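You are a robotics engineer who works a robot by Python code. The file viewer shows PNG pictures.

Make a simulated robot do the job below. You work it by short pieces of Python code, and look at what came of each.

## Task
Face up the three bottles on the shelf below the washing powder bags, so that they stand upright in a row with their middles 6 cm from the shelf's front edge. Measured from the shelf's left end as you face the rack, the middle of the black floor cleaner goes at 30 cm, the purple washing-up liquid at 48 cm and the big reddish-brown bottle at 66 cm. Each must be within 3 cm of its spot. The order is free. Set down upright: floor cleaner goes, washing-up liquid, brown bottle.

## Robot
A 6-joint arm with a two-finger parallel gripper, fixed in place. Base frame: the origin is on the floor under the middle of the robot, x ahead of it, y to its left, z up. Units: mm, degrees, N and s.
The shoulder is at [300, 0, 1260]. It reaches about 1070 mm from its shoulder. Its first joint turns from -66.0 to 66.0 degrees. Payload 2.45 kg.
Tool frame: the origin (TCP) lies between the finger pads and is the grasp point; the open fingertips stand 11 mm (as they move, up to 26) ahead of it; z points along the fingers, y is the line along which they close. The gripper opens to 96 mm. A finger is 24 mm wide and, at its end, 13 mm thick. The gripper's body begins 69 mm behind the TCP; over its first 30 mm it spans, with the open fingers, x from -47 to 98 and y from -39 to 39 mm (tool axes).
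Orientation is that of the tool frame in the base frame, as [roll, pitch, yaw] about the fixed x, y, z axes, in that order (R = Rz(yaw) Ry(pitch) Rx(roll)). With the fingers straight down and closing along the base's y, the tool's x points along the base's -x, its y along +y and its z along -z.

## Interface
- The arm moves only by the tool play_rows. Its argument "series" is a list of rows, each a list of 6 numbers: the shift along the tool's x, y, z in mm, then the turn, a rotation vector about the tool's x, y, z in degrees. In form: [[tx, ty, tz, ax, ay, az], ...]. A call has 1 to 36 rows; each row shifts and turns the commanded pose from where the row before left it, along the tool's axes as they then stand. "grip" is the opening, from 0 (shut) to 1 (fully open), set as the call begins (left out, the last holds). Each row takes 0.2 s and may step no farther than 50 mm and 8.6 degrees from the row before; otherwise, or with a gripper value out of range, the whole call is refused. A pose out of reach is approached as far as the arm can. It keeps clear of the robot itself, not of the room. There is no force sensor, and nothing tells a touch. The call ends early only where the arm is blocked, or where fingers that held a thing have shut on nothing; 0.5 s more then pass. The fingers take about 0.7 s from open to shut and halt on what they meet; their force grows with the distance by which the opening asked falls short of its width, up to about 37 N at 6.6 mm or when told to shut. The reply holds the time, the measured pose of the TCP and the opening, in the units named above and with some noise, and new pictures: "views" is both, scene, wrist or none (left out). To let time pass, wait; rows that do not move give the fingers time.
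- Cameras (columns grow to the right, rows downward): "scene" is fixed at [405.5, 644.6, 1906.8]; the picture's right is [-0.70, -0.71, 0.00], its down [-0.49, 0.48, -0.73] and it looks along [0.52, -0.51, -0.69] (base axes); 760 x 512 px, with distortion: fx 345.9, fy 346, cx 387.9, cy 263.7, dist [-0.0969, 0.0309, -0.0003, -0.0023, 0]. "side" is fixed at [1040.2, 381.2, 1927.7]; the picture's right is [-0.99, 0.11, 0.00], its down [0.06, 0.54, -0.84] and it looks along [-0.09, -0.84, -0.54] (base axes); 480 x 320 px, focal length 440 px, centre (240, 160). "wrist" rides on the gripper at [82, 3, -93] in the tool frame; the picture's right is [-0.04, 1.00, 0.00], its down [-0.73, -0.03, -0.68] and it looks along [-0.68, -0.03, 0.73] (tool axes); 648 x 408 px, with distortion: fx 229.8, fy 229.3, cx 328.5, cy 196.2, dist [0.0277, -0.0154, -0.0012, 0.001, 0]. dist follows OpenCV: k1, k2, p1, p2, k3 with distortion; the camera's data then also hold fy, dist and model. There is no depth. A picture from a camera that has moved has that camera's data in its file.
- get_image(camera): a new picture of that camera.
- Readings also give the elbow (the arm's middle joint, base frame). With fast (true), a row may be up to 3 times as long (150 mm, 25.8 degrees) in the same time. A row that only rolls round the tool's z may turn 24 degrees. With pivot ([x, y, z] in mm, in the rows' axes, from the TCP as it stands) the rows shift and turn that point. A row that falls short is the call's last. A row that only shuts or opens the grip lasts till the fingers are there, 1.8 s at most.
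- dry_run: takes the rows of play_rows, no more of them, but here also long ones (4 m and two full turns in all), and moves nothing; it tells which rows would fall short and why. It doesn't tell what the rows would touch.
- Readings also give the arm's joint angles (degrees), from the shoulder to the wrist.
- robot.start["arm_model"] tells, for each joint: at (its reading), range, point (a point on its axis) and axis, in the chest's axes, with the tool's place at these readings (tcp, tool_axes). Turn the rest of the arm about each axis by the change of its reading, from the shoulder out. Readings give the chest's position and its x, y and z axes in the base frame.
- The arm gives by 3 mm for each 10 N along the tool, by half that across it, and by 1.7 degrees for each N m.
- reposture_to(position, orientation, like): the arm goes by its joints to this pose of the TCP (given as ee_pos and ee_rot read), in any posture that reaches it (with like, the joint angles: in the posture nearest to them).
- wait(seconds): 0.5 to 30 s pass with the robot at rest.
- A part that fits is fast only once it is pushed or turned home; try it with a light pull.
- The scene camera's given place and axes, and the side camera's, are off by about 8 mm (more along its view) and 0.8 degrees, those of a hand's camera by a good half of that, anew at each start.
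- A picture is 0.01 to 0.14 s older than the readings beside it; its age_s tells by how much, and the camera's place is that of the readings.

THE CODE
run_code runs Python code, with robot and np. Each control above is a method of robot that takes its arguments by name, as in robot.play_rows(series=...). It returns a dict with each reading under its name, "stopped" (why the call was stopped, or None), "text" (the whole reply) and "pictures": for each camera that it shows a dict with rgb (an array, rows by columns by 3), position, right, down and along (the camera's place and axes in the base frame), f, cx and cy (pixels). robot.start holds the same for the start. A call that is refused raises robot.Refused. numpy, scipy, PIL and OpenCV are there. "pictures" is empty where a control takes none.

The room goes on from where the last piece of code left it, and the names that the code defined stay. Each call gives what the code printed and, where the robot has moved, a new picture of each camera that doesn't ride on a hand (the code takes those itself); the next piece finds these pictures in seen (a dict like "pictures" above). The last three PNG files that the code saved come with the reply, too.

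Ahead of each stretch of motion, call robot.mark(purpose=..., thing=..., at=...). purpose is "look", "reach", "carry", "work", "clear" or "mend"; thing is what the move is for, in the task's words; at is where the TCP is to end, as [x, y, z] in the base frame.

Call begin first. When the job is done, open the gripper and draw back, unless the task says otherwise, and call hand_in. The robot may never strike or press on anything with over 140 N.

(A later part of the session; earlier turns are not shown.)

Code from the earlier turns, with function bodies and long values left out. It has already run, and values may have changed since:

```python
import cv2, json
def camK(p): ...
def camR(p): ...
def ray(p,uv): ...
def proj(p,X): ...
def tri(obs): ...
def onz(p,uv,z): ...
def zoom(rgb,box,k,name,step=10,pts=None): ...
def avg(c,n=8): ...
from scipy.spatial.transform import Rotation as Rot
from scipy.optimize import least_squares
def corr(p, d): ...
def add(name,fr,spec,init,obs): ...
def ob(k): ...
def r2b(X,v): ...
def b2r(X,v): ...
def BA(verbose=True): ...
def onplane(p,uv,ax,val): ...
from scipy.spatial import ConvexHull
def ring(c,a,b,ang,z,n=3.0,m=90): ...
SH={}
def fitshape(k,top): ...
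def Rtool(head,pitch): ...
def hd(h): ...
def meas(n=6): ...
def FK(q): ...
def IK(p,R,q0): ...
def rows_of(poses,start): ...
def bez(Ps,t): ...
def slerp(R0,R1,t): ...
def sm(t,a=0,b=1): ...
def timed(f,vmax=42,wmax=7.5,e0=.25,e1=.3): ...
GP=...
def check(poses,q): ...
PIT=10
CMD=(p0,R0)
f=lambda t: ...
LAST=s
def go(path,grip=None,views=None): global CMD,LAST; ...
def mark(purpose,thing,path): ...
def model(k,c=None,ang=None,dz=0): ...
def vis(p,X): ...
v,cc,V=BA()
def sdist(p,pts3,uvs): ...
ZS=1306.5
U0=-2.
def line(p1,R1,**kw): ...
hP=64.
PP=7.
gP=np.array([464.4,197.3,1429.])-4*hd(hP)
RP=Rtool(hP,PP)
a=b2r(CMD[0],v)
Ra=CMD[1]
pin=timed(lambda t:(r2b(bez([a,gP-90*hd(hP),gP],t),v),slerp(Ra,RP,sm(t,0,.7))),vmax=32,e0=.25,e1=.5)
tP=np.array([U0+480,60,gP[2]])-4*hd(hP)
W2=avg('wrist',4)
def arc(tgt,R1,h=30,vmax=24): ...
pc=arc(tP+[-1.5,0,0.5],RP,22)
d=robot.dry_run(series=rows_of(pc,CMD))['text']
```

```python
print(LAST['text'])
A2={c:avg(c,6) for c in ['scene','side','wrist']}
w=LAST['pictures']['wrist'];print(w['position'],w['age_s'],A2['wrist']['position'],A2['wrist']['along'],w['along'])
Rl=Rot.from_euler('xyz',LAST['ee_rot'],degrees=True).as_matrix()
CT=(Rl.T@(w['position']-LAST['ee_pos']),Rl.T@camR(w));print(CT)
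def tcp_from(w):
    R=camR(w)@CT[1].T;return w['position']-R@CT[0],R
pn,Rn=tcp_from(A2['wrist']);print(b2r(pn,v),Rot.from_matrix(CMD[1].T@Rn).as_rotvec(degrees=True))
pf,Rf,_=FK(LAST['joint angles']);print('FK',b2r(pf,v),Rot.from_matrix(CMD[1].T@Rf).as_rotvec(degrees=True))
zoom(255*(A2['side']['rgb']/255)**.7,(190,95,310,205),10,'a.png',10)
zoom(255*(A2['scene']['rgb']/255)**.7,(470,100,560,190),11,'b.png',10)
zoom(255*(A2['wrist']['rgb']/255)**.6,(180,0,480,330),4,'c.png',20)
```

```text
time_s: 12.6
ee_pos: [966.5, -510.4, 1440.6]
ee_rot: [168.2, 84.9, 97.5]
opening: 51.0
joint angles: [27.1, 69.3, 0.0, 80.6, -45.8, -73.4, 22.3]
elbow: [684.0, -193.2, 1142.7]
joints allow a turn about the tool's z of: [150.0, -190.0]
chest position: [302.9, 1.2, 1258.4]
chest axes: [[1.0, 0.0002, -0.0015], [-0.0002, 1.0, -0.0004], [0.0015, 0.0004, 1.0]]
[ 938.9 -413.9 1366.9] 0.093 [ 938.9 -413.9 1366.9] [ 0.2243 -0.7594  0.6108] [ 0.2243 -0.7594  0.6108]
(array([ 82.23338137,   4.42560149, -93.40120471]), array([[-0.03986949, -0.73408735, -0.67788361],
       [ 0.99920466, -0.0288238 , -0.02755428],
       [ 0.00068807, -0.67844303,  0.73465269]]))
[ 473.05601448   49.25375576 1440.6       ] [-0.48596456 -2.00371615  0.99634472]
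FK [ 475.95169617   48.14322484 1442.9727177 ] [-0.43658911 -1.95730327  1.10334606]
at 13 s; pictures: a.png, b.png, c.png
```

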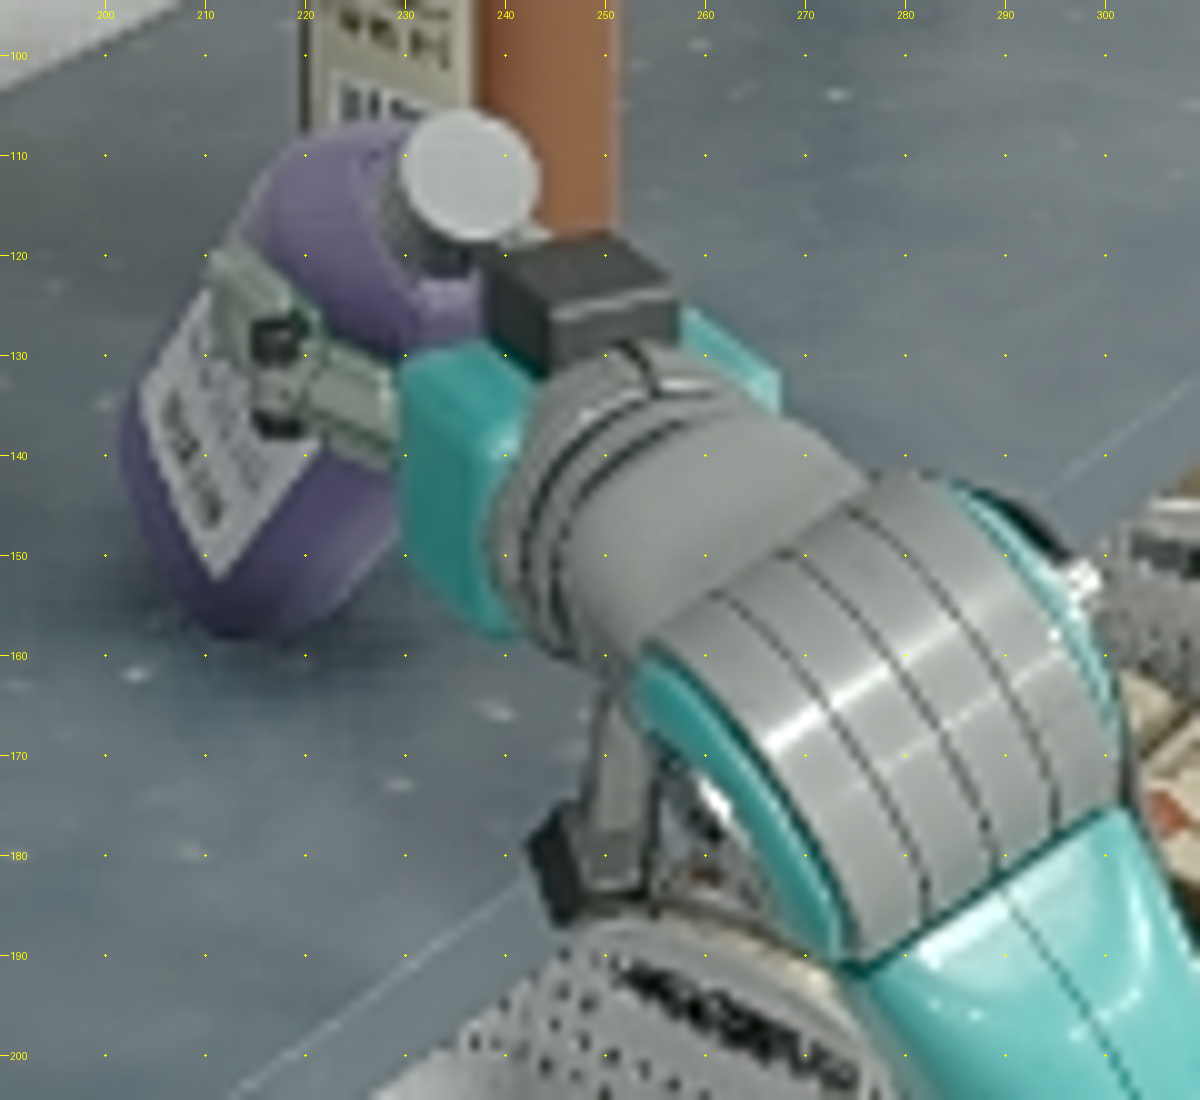

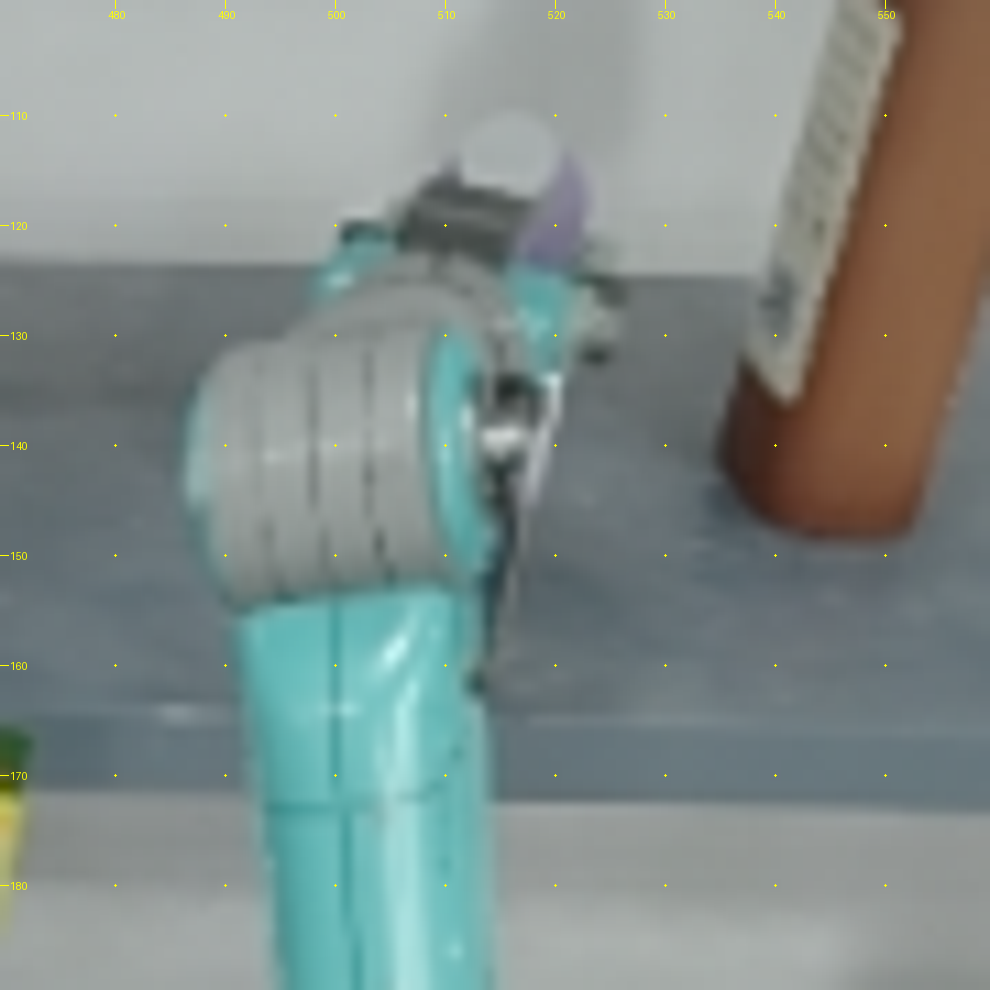

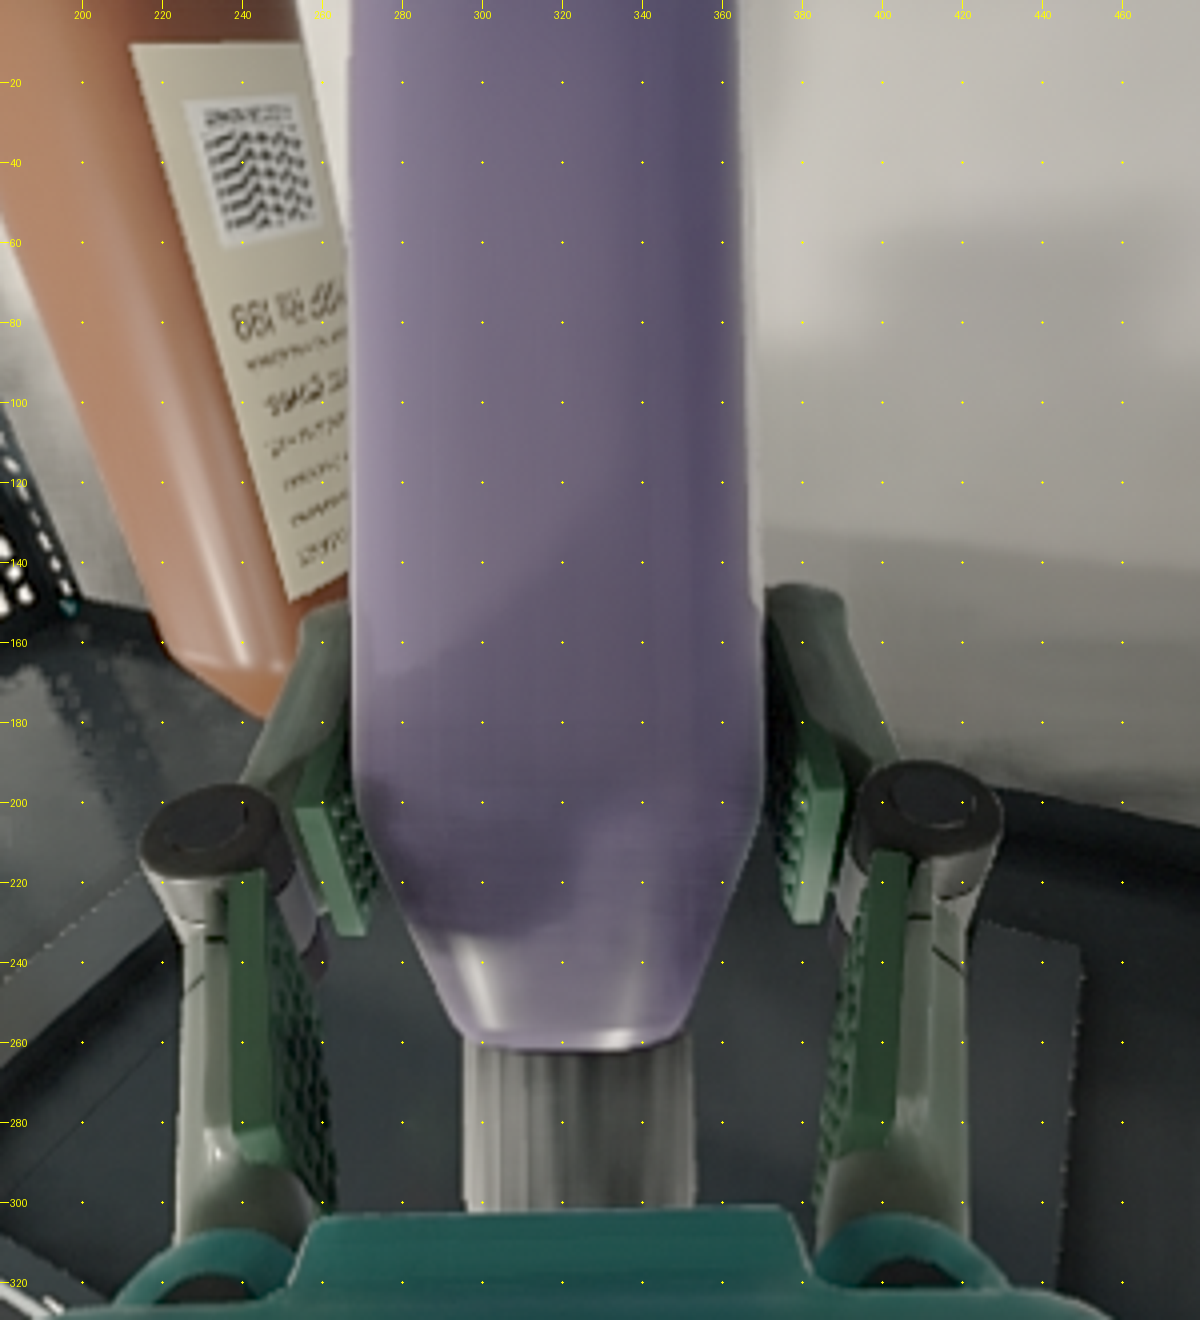

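```python
HP=v['capP.2']-ZS
def fitpose(k,views,sil,caps,x0,capsil={},top=165,rc=14.7,H=None):
    x=SH[k];a,b,n=(x[2],x[2],2) if k=='K' else (x[2],x[3],x[5])
    H=H or v[f'cap{k}.2']-ZS
    body=np.vstack([ring((0,0),a-3,b-3,0,0,n),ring((0,0),a,b,0,6,n),ring((0,0),a,b,0,top,n)])
    cap=np.vstack([ring((0,0),rc,rc,0,H-24,2),ring((0,0),rc,rc,0,H,2)])
    def T(x,P_): return np.atleast_2d(P_)@Rot.from_euler('ZYX',x[3:6],degrees=True).as_matrix().T+x[:3]
    def r(x):
        o=[sdist(views[c],T(x,body),u)/(1.5 if c=='w' else .5) for c,u in sil.items()]
        o+=[sdist(views[c],T(x,cap),u)/(1.5 if c=='w' else .5) for c,u in capsil.items()]
        o+=[(proj(views[c],r2b(T(x,[0,0,H]),v))[0]-u)/.5 for c,u in caps.items()]
        o+=[[(x[3]-x0[3])/3]]
        return np.concatenate(o)
    o=least_squares(r,x0,loss='soft_l1');B=T(o.x,body)
    print('base',o.x[:3].round(1),'head,tilt,roll',o.x[3:].round(1),'cost',round(o.cost,1),'top',T(o.x,[0,0,H]).round(1),'lowest',B[B[:,2].argmin()].round(1))
    print(o.fun.round(1))
    return o.x
W=corr(A2['wrist'],cc['wrist'])
print(b2r(tri([(V['si'],(236.6,112)),(V['sc'],(515.6,113.8))])[0],v))
xb=fitpose('P',{'si':V['si'],'sc':V['sc'],'w':W},
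 {'si':[(201.3,138),(203,146),(207,154),(213,158.3),(220,157.6),(226,152),(206,128.5),(214,116)],'w':[(266.5,20),(267,100),(267.3,170),(364,20),(367,100),(370,170)]},
 {'si':(236.6,112),'sc':(515.6,113.8)},np.array([510,130,1330,64,-35,0.]),{'w':[(295.5,280),(352.7,280)]})
Rb=Rot.from_euler('ZYX',xb[3:6],degrees=True).as_matrix()
print('TCP in bottle frame',Rb.T@(b2r(pn,v)-xb[:3]))
# check the hand pose against the brown label corners
for n,uv in [('lb1',(212,10.5)),('lb3',(251.5,150))]: print(proj(W,r2b([v[f'{n}.{i}'] for i in range(3)],v)),uv)
Wg=corr(W2,cc['wrist'])
for n,uv in [('lb1',(7,44.5)),('lb2',(118.5,34.5)),('lb3',(133,230)),('lb4',(192,193))]: print(proj(Wg,r2b([v[f'{n}.{i}'] for i in range(3)],v)),uv)
xg=fitpose('P',{'si':V['si'],'sc':V['sc'],'w':Wg},{'w':[(226,5),(246,100),(267,200),(405.5,5),(394.5,100),(380,200)],'si':[(185,161.5),(172.5,140),(180,161)]},{'si':(179.7,78.7)},np.array([465,197,1306,64,0,0.]))
```

```text
[ 463.3368728    18.62598479 1488.04003242]
base [ 519.1  148.2 1326.9] head,tilt,roll [ 64.3 -41.1   1.6] cost 3.8 top [[ 463.5   19.1 1487.9]] lowest [ 513.6  123.  1304.8]
[ 0.2  1.  -0.9 -0.4  1.4  0.3  0.1 -0.2 -0.7 -0.5 -0.2 -0.9 -0.5  0.   1.   1.6 -0.3  0.1  0.  -0.1  0.1]
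TCP in bottle frame [ -7.46626585   2.89445488 157.41958378]
[[210.25828113   7.38106547]] (212, 10.5)
[[250.88994619 148.04056393]] (251.5, 150)
[[ 8.93102327 45.88912231]] (7, 44.5)
[[117.52643725  36.15578215]] (118.5, 34.5)
[[133.87596329 230.29657721]] (133, 230)
[[191.90658528 195.58059866]] (192, 193)
base [ 463.7  197.3 1307.7] head,tilt,roll [62.8 -1.1  1.1] cost 1.6 top [[ 465.6  191.8 1521.3]] lowest [ 466.2  163.1 1306.8]
[-0.5  0.1  0.9 -0.1  0.6 -0.6 -0.4 -0.7  0.1  0.9 -0.3 -0.4]
at 13 s; pictures: none, as the robot has not moved
```

```python
p1=pn+[0,0,8]
pl=[(CMD[0]+(p1-CMD[0])*t,RP) for t in (.25,.6,.88,1)]
mark('mend','purple washing-up liquid',pl)
r=go(pl,grip=0)
A3={c:avg(c,6) for c in ['scene','side','wrist']}
zoom(255*(A3['side']['rgb']/255)**.7,(190,95,310,205),10,'a.png',10)
zoom(255*(A3['scene']['rgb']/255)**.7,(470,100,560,190),11,'b.png',10)
zoom(255*(A3['wrist']['rgb']/255)**.6,(180,0,480,330),4,'c.png',20)
```

```text
t 13.7 stopped None rack [ 474.8   49.2 1448.8] err [ 1.8 -0.1  0.2] [0.17 0.6  0.05] open 51.0 [27.1, 71.4, 0.0, 79.3, -45.3, -76.5, 20.7]
at 14 s; pictures: scene, side, a.png, b.png, c.png
```

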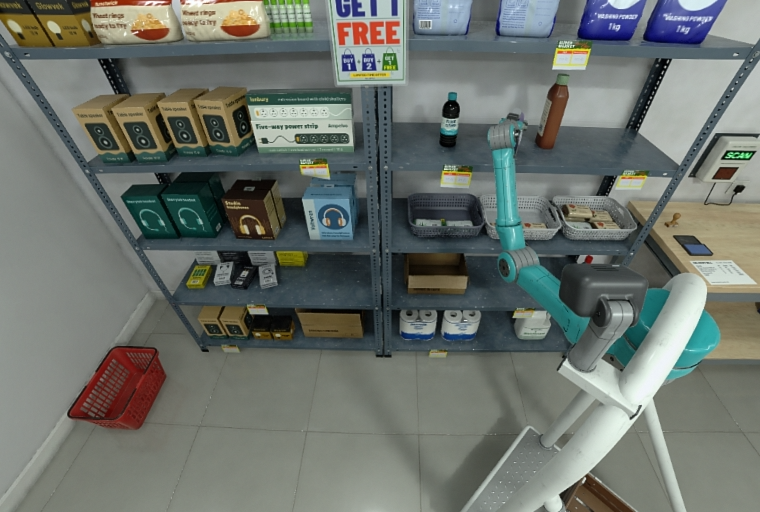

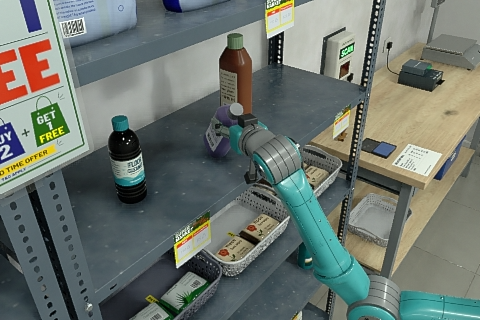

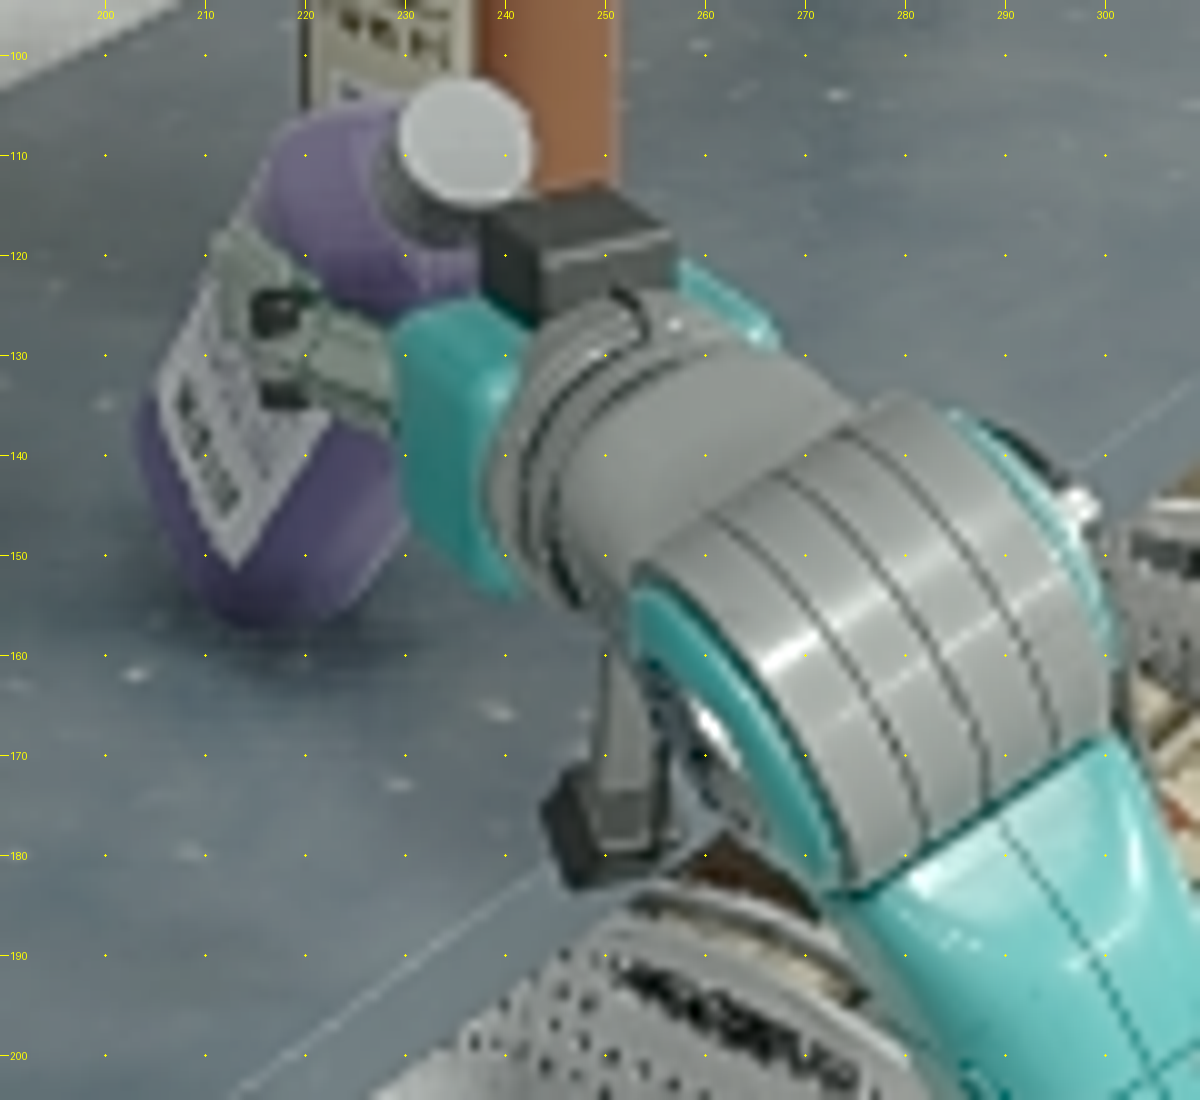

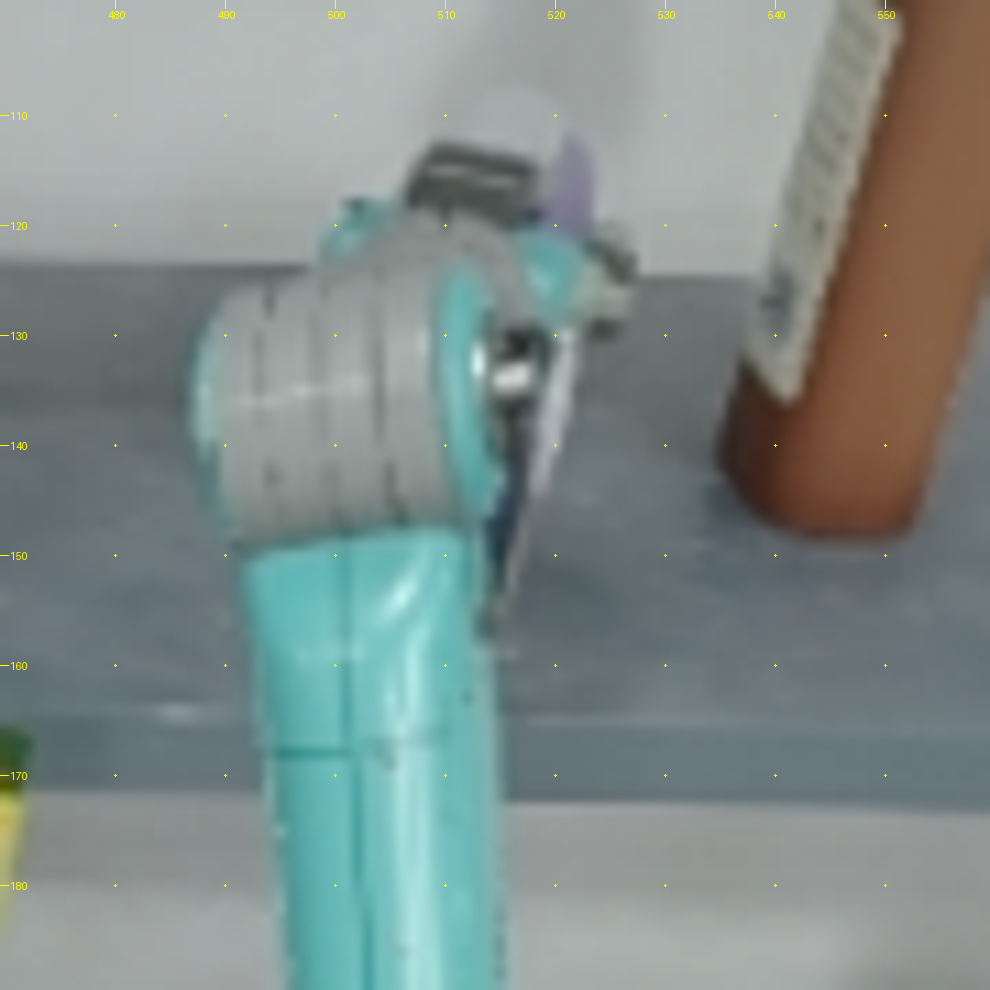

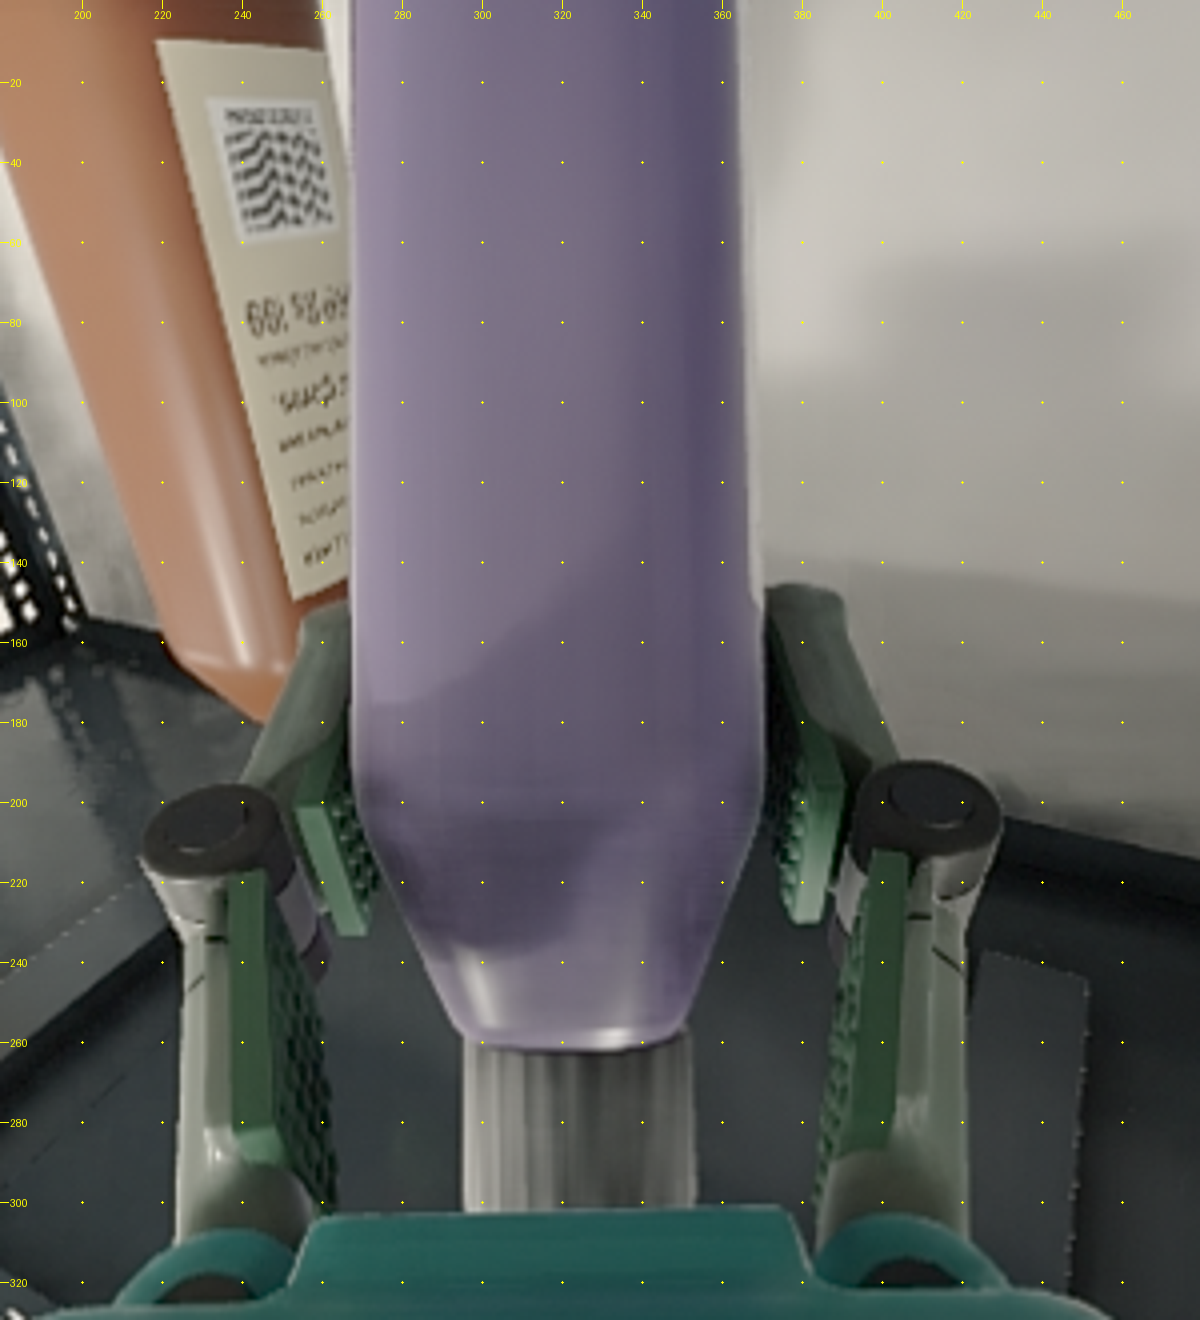

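```python
W=corr(A3['wrist'],cc['wrist'])
xb3=fitpose('P',{'si':V['si'],'sc':V['sc'],'w':W},
 {'si':[(202.8,138),(204.8,146),(209,154),(215,157.5),(222,156.6),(227.5,151),(208,126),(215,113)],'w':[(266.5,20),(267,100),(267.3,170),(364,20),(367,100),(370,170)]},
 {'si':(236.2,108.7),'sc':(516.3,111.4)},np.array([510,130,1330,64,-35,0.]),{'w':[(295.5,280),(352.7,280)]})
Rr=Rot.from_euler('z',v['th'],degrees=True).as_matrix()  # rack->base
def inhand(xb,p,R):
    Rb=Rr@Rot.from_euler('ZYX',xb[3:6],degrees=True).as_matrix()
    return R.T@(r2b(xb[:3],v)-p),R.T@Rb
def mpose(): return np.array(LAST['ee_pos']),Rot.from_euler('xyz',LAST['ee_rot'],degrees=True).as_matrix()
for x_,(p_,R_) in [(xb,(pn,Rn)),(xb3,mpose())]:
    b_,Rb_=inhand(x_,p_,R_);print(b_.round(1),Rb_[:,2].round(3),np.degrees(np.arctan2(-Rb_[2,2],-Rb_[0,2])))
P2=46.;R2=Rtool(hP,P2)
tgt=b2r(r2b([U0+480,60,ZS+12],v)-R2@(b_*[1,0,1]),v);print(tgt)
a=b2r(CMD[0],v)
pr=timed(lambda t:(r2b(bez([a,a+[0,0,26],tgt+[0,0,12],tgt],t),v),Rtool(hP,PP+(P2-PP)*t)),vmax=12,wmax=5,e0=.3,e1=.35)
q=check(pr,LAST['joint angles'])
x=SH['P'];base=ring((0,0),x[2],x[3],0,0,x[5])@Rb_.T+b_
print('base gap',[round((base@R.T+p)[:,2].min()-ZS,1) for p,R in pr])
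print('wrist',b2r(FK(q)[2][5],v), b2r(GP@R2.T+pr[-1][0],v)[-8:].round())
print(robot.dry_run(series=rows_of(pr,CMD))['text'])
```

```text
base [ 521.   143.7 1329.5] head,tilt,roll [ 64.  -39.2   0.7] cost 4.0 top [[ 464.1   21.1 1495.2]] lowest [ 515.   117.8 1308.4]
[ 0.4  1.  -0.9 -0.4  1.1  0.3 -0.1 -0.5 -0.6 -0.6 -0.6 -0.9 -0.6 -0.1  0.4  1.7 -0.6 -0.1 -0.3  0.   0. ]
[103.8  -0.9 118.6] [-0.694 -0.012 -0.72 ] 46.07835085501008
[104.3   0.2 120. ] [-0.685 -0.014 -0.729] 46.78619503625893
[ 474.34592364   52.50803321 1477.28605774]
[ 473.   49. 1450.] [ 27.  72.   0.  78. -45. -76.  21.] 0.0 clear 52 elbow [ 450. -369. 1158.]
[ 473.   49. 1454.] [ 27.  73.  -0.  77. -45. -78.  21.] 0.0 clear 59 elbow [ 450. -367. 1169.]
[ 473.   49. 1460.] [ 27.  75.  -0.  75. -43. -81.  20.] 0.0 clear 71 elbow [ 450. -363. 1187.]
[ 473.   50. 1467.] [ 27.  78.  -0.  72. -41. -86.  20.] 0.0 clear 86 elbow [ 451. -360. 1211.]
[ 474.   50. 1473.] [ 28.  82.  -0.  68. -39. -90.  20.] 0.0 clear 102 elbow [ 453. -357. 1237.]
[ 474.   51. 1478.] [ 28.  85.  -0.  64. -37. -93.  21.] 0.0 clear 116 elbow [ 457. -355. 1262.]
[ 474.   52. 1481.] [ 29.  88.  -0.  59. -35. -96.  21.] 0.0 clear 128 elbow [ 461. -354. 1288.]
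[ 474.   52. 1482.] [ 29.  91.  -0.  54. -33. -99.  22.] 0.0 clear 139 elbow [ 466. -355. 1313.]
[ 474.   52. 1481.] [  30.   94.   -0.   49.  -30. -101.   24.] 0.0 clear 147 elbow [ 471. -357. 1333.]
[ 474.   52. 1479.] [  30.   96.   -0.   46.  -29. -102.   24.] 0.0 clear 151 elbow [ 474. -359. 1347.]
[ 474.   53. 1478.] [  31.   97.   -0.   44.  -28. -102.   25.] 0.0 clear 152 elbow [ 477. -360. 1356.]
[ 474.   53. 1477.] [  31.   97.   -0.   43.  -27. -102.   25.] 0.0 clear 152 elbow [ 477. -360. 1359.]
base gap [np.float64(1.0), np.float64(2.3), np.float64(4.3), np.float64(7.0), np.float64(9.4), np.float64(11.4), np.float64(12.7), np.float64(13.2), np.float64(12.9), np.float64(12.2), np.float64(11.5), np.float64(11.3)]
wrist [ 406.83322222  -85.84857679 1636.68071381] [[ 483.  -45. 1633.]
 [ 455. -101. 1698.]
 [ 393.   -1. 1633.]
 [ 365.  -57. 1698.]
 [ 452. -107. 1566.]
 [ 425. -163. 1631.]
 [ 363.  -63. 1566.]
 [ 335. -119. 1631.]]
every row is in reach
at 14 s; pictures: scene, side
```

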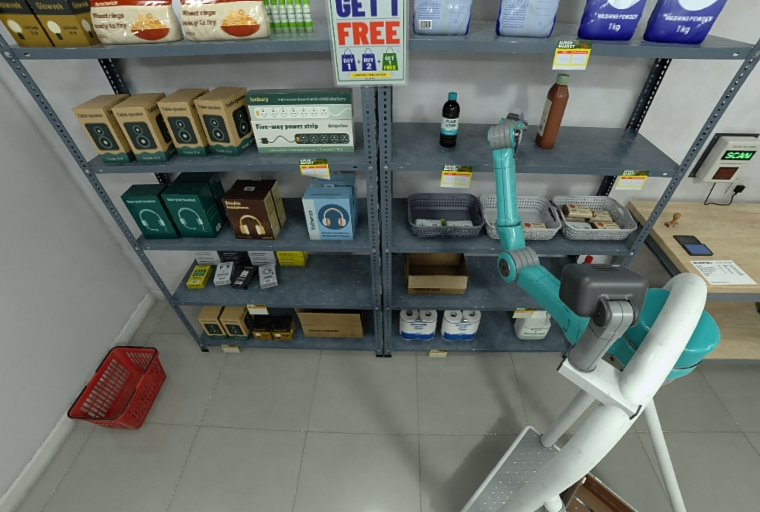

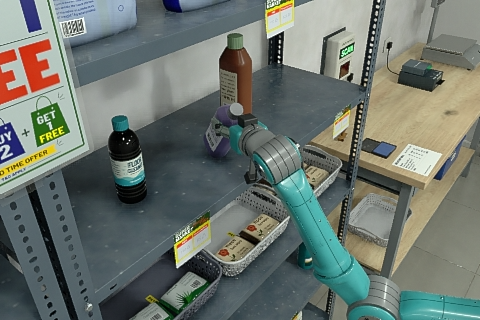

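```python
pr=timed(lambda t:(r2b(bez([a,a+[0,0,28],tgt+[0,0,10],tgt],t),v),Rtool(hP,PP+(P2-PP)*t**1.3)),vmax=12,wmax=5,e0=.3,e1=.35)
print('base gap',[float(round((base@R.T+p)[:,2].min()-ZS,1)) for p,R in pr])
mark('mend','purple washing-up liquid',pr)
r=go(pr,grip=0)
A4={c:avg(c,6) for c in ['scene','side','wrist']}
zoom(255*(A4['side']['rgb']/255)**.7,(180,70,300,195),10,'a.png',10)
zoom(255*(A4['scene']['rgb']/255)**.7,(470,70,570,175),11,'b.png',10)
zoom(255*(A4['wrist']['rgb']/255)**.6,(180,0,480,330),4,'c.png',20)
```

```text
base gap [1.9, 5.2, 9.2, 11.9, 13.0, 13.2, 13.0, 12.5, 12.0, 11.6, 11.4, 11.3]
t 16.4 stopped None rack [ 475.8   50.5 1478.4] err [ 1.5 -2.   1.1] [0.05 0.3  0.05] open 51.0 [30.9, 97.4, 0.0, 44.0, -27.3, -103.4, 24.6]
at 16 s; pictures: scene, side, a.png, b.png, c.png
```

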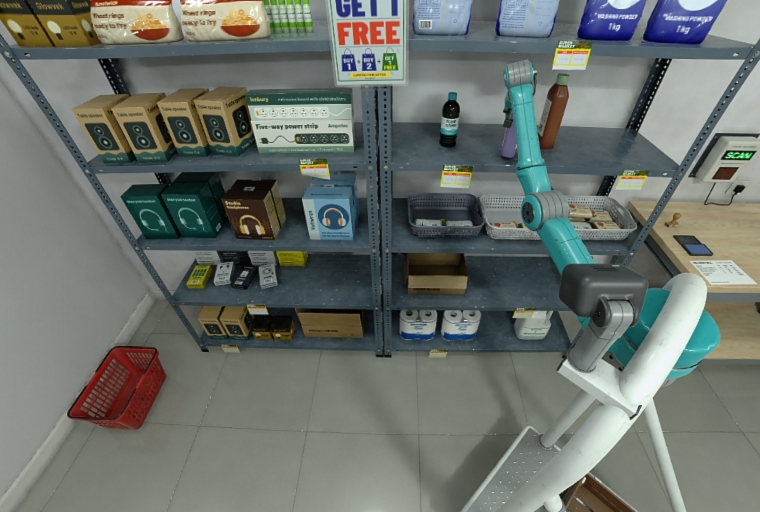

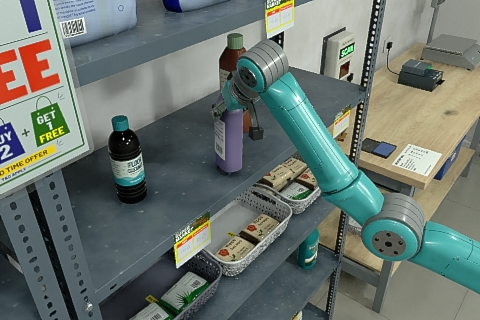

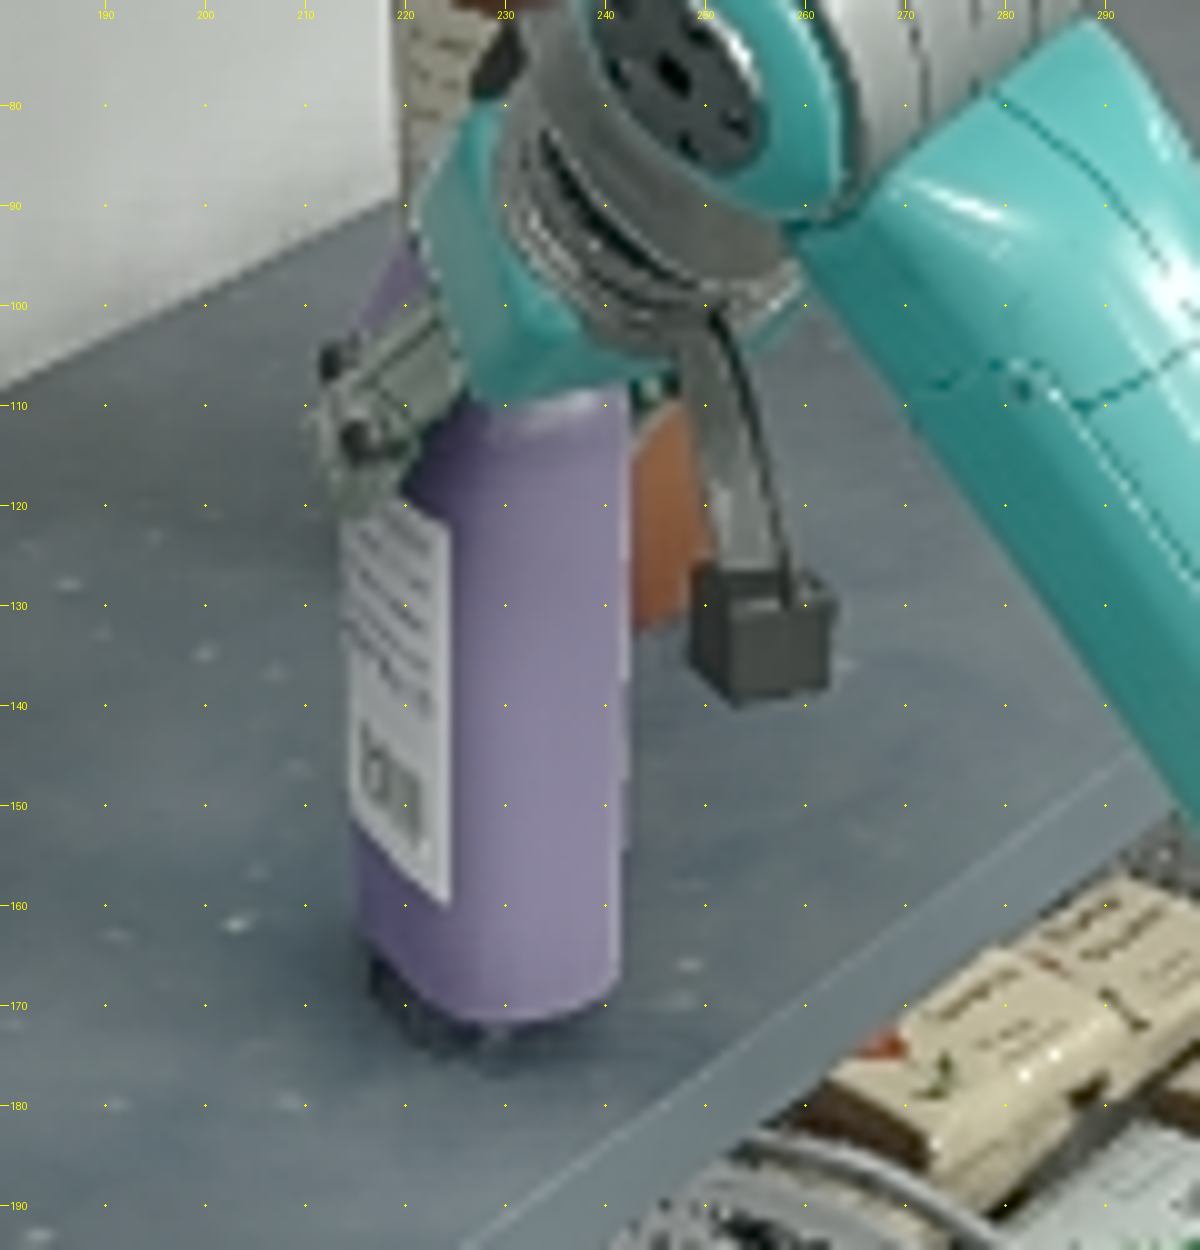

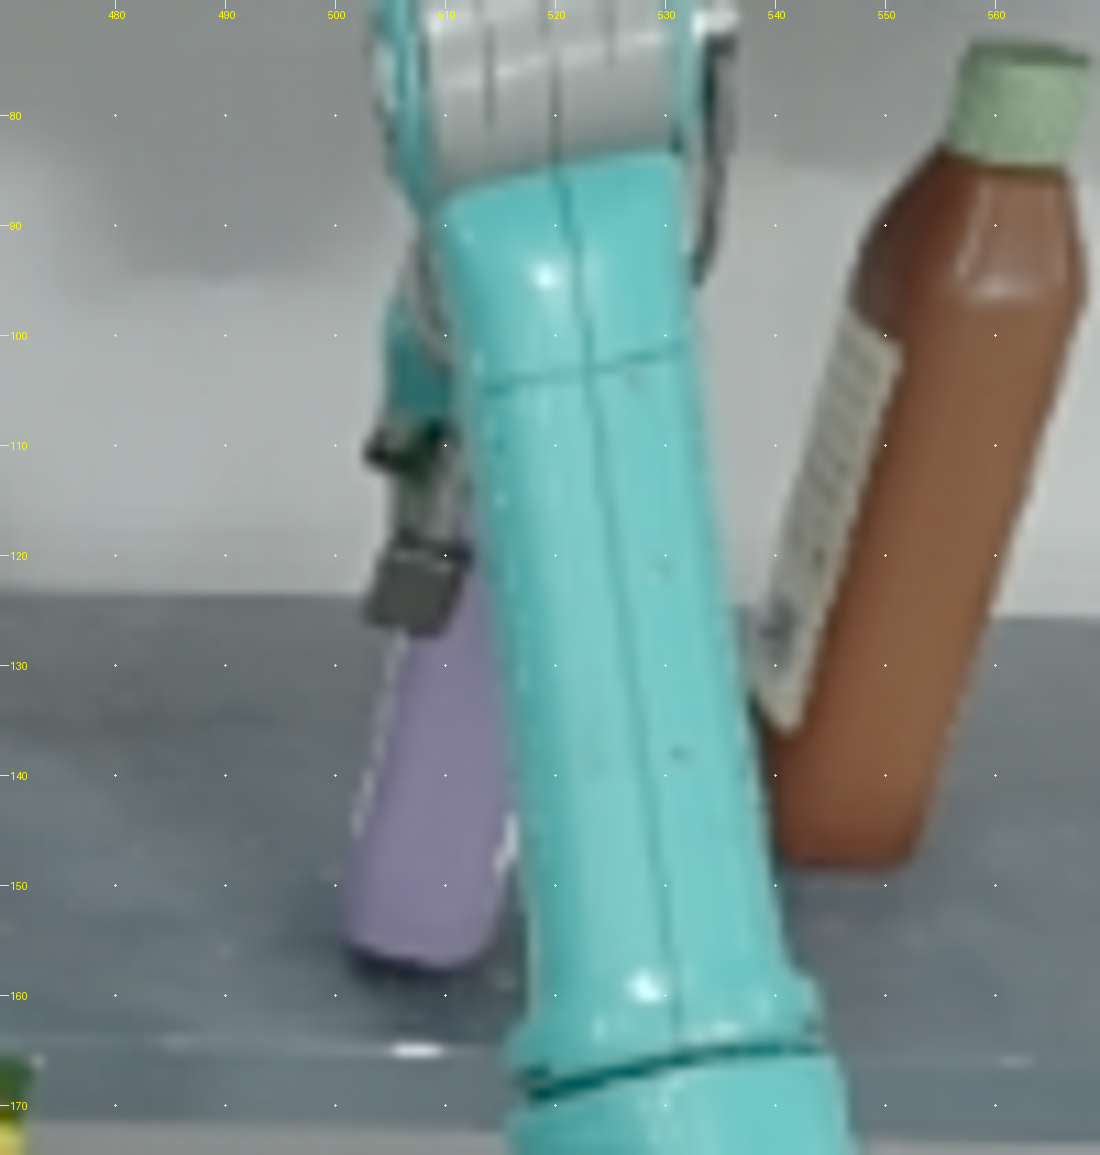

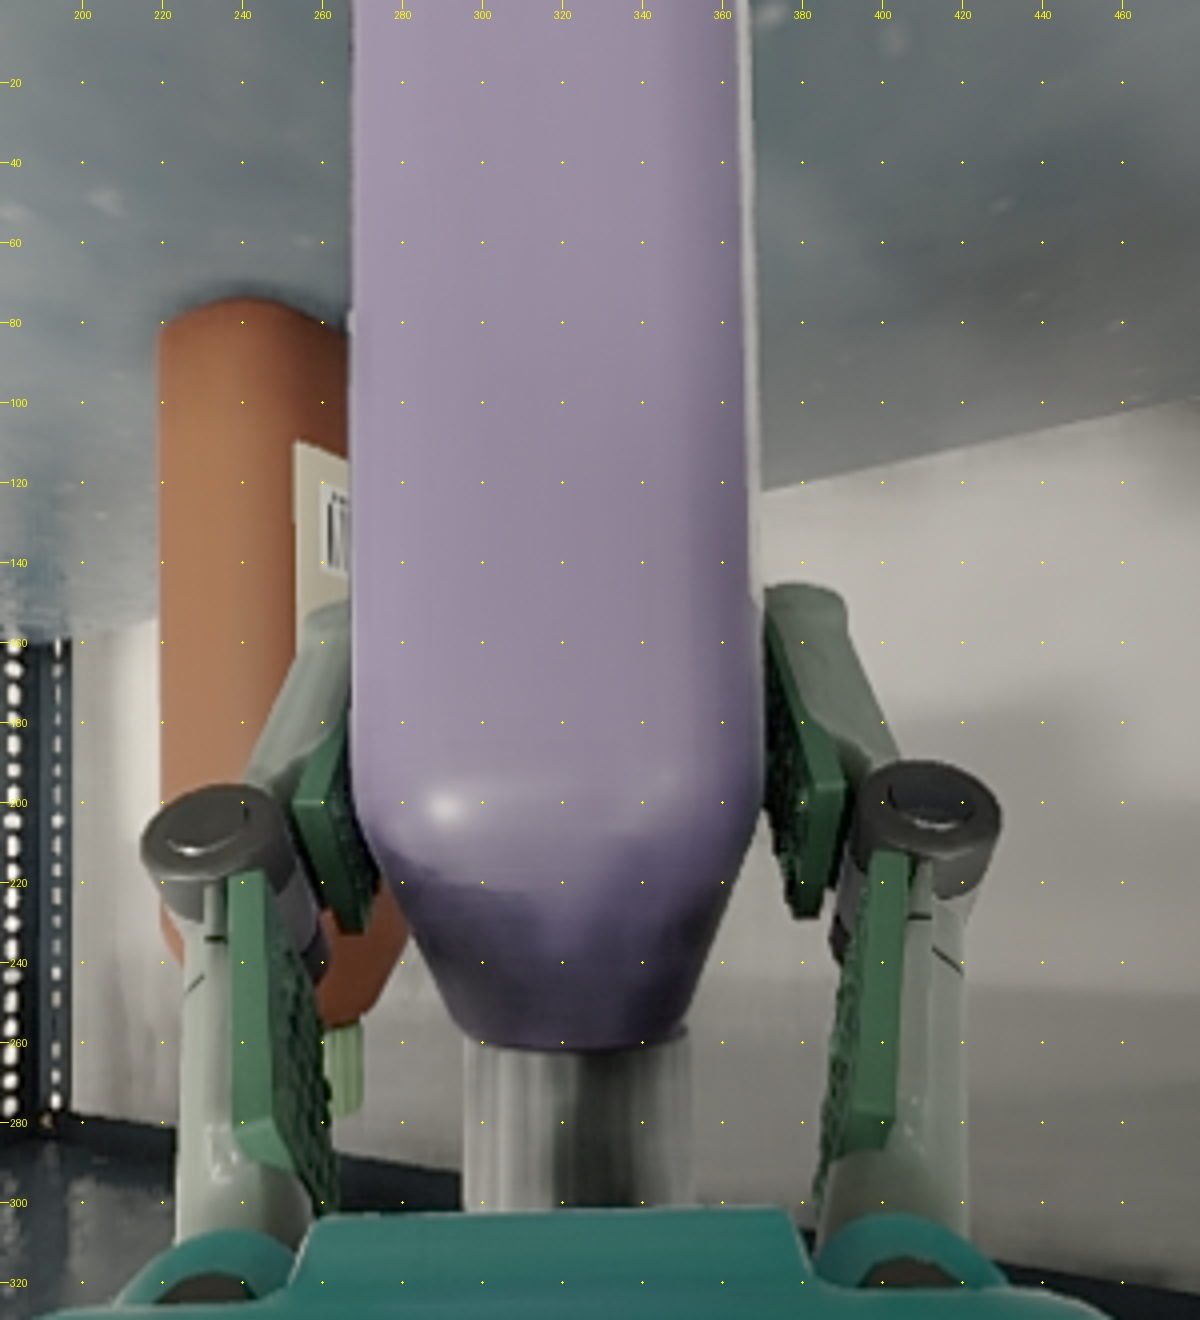

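```python
W=corr(A4['wrist'],cc['wrist'])
xb4=fitpose('P',{'si':V['si'],'sc':V['sc'],'w':W},
 {'si':[(213.4,124),(214,138),(214.7,152),(242.5,115),(242.2,140),(241.5,163),(230,171.9),(236,170.8),(224,171),(219,166.8),(240,168.7)],
  'sc':[(505.5,130),(503.3,139),(501,150),(509,157.6),(504,156.8),(512.5,156.7),(515.3,150)],
  'w':[(267,20),(267,100),(267.3,170),(365,20),(368,100),(370,170)]},
 {},np.array([478,60,1320,64,0,0.]),{'w':[(295.5,280),(352.7,280)]})
p_,R_=mpose();print('predicted base',b2r(p_+R_@b_,v))
```

```text
base [ 480.3   62.4 1323.1] head,tilt,roll [66.9 -1.5  0.7] cost 4.0 top [[ 480.6   56.2 1536.8]] lowest [ 480.9   27.4 1322.1]
[ 1.1  0.4 -0.6 -0.1  0.5  0.3 -1.1 -0.  -0.3  1.1  0.4 -0.5 -0.  -0.4 -0.1  0.3  0.4 -0.1 -0.3 -0.1 -0.1  0.2  0.3 -0.1  1.8  0.4  1. ]
predicted base [ 478.89732069   57.30596247 1319.57247408]
at 16 s; pictures: none, as the robot has not moved
```

```python
P2=47.;R2=Rtool(hP,P2);c0=CMD;p1=r2b(b2r(CMD[0],v)+[0,1,-15.5],v)
pl=[(c0[0]+(p1-c0[0])*t,slerp(c0[1],R2,min(1,t*1.5))) for t in (.2,.55,.85,1)]
mark('carry','purple washing-up liquid',pl)
r=go(pl,grip=0)
A5={c:avg(c,6) for c in ['scene','side','wrist']}
zoom(255*(A5['side']['rgb']/255)**.7,(180,70,300,195),8,'a.png',10,vis(V['si'],model('P',(478,60),64)))
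zoom(255*(A5['wrist']['rgb']/255)**.6,(0,0,648,408),2,'c.png',50,vis(corr(A5['wrist'],cc['wrist']),np.vstack([model('K'),model('B')])))
```

```text
t 17.6 stopped None rack [ 475.1   53.9 1462.7] err [0.8 0.3 0.9] [ 0.08  0.2  -0.02] open 51.0 [31.0, 95.9, 0.0, 45.1, -26.8, -103.8, 24.7]
at 18 s; pictures: scene, side, a.png, c.png
```

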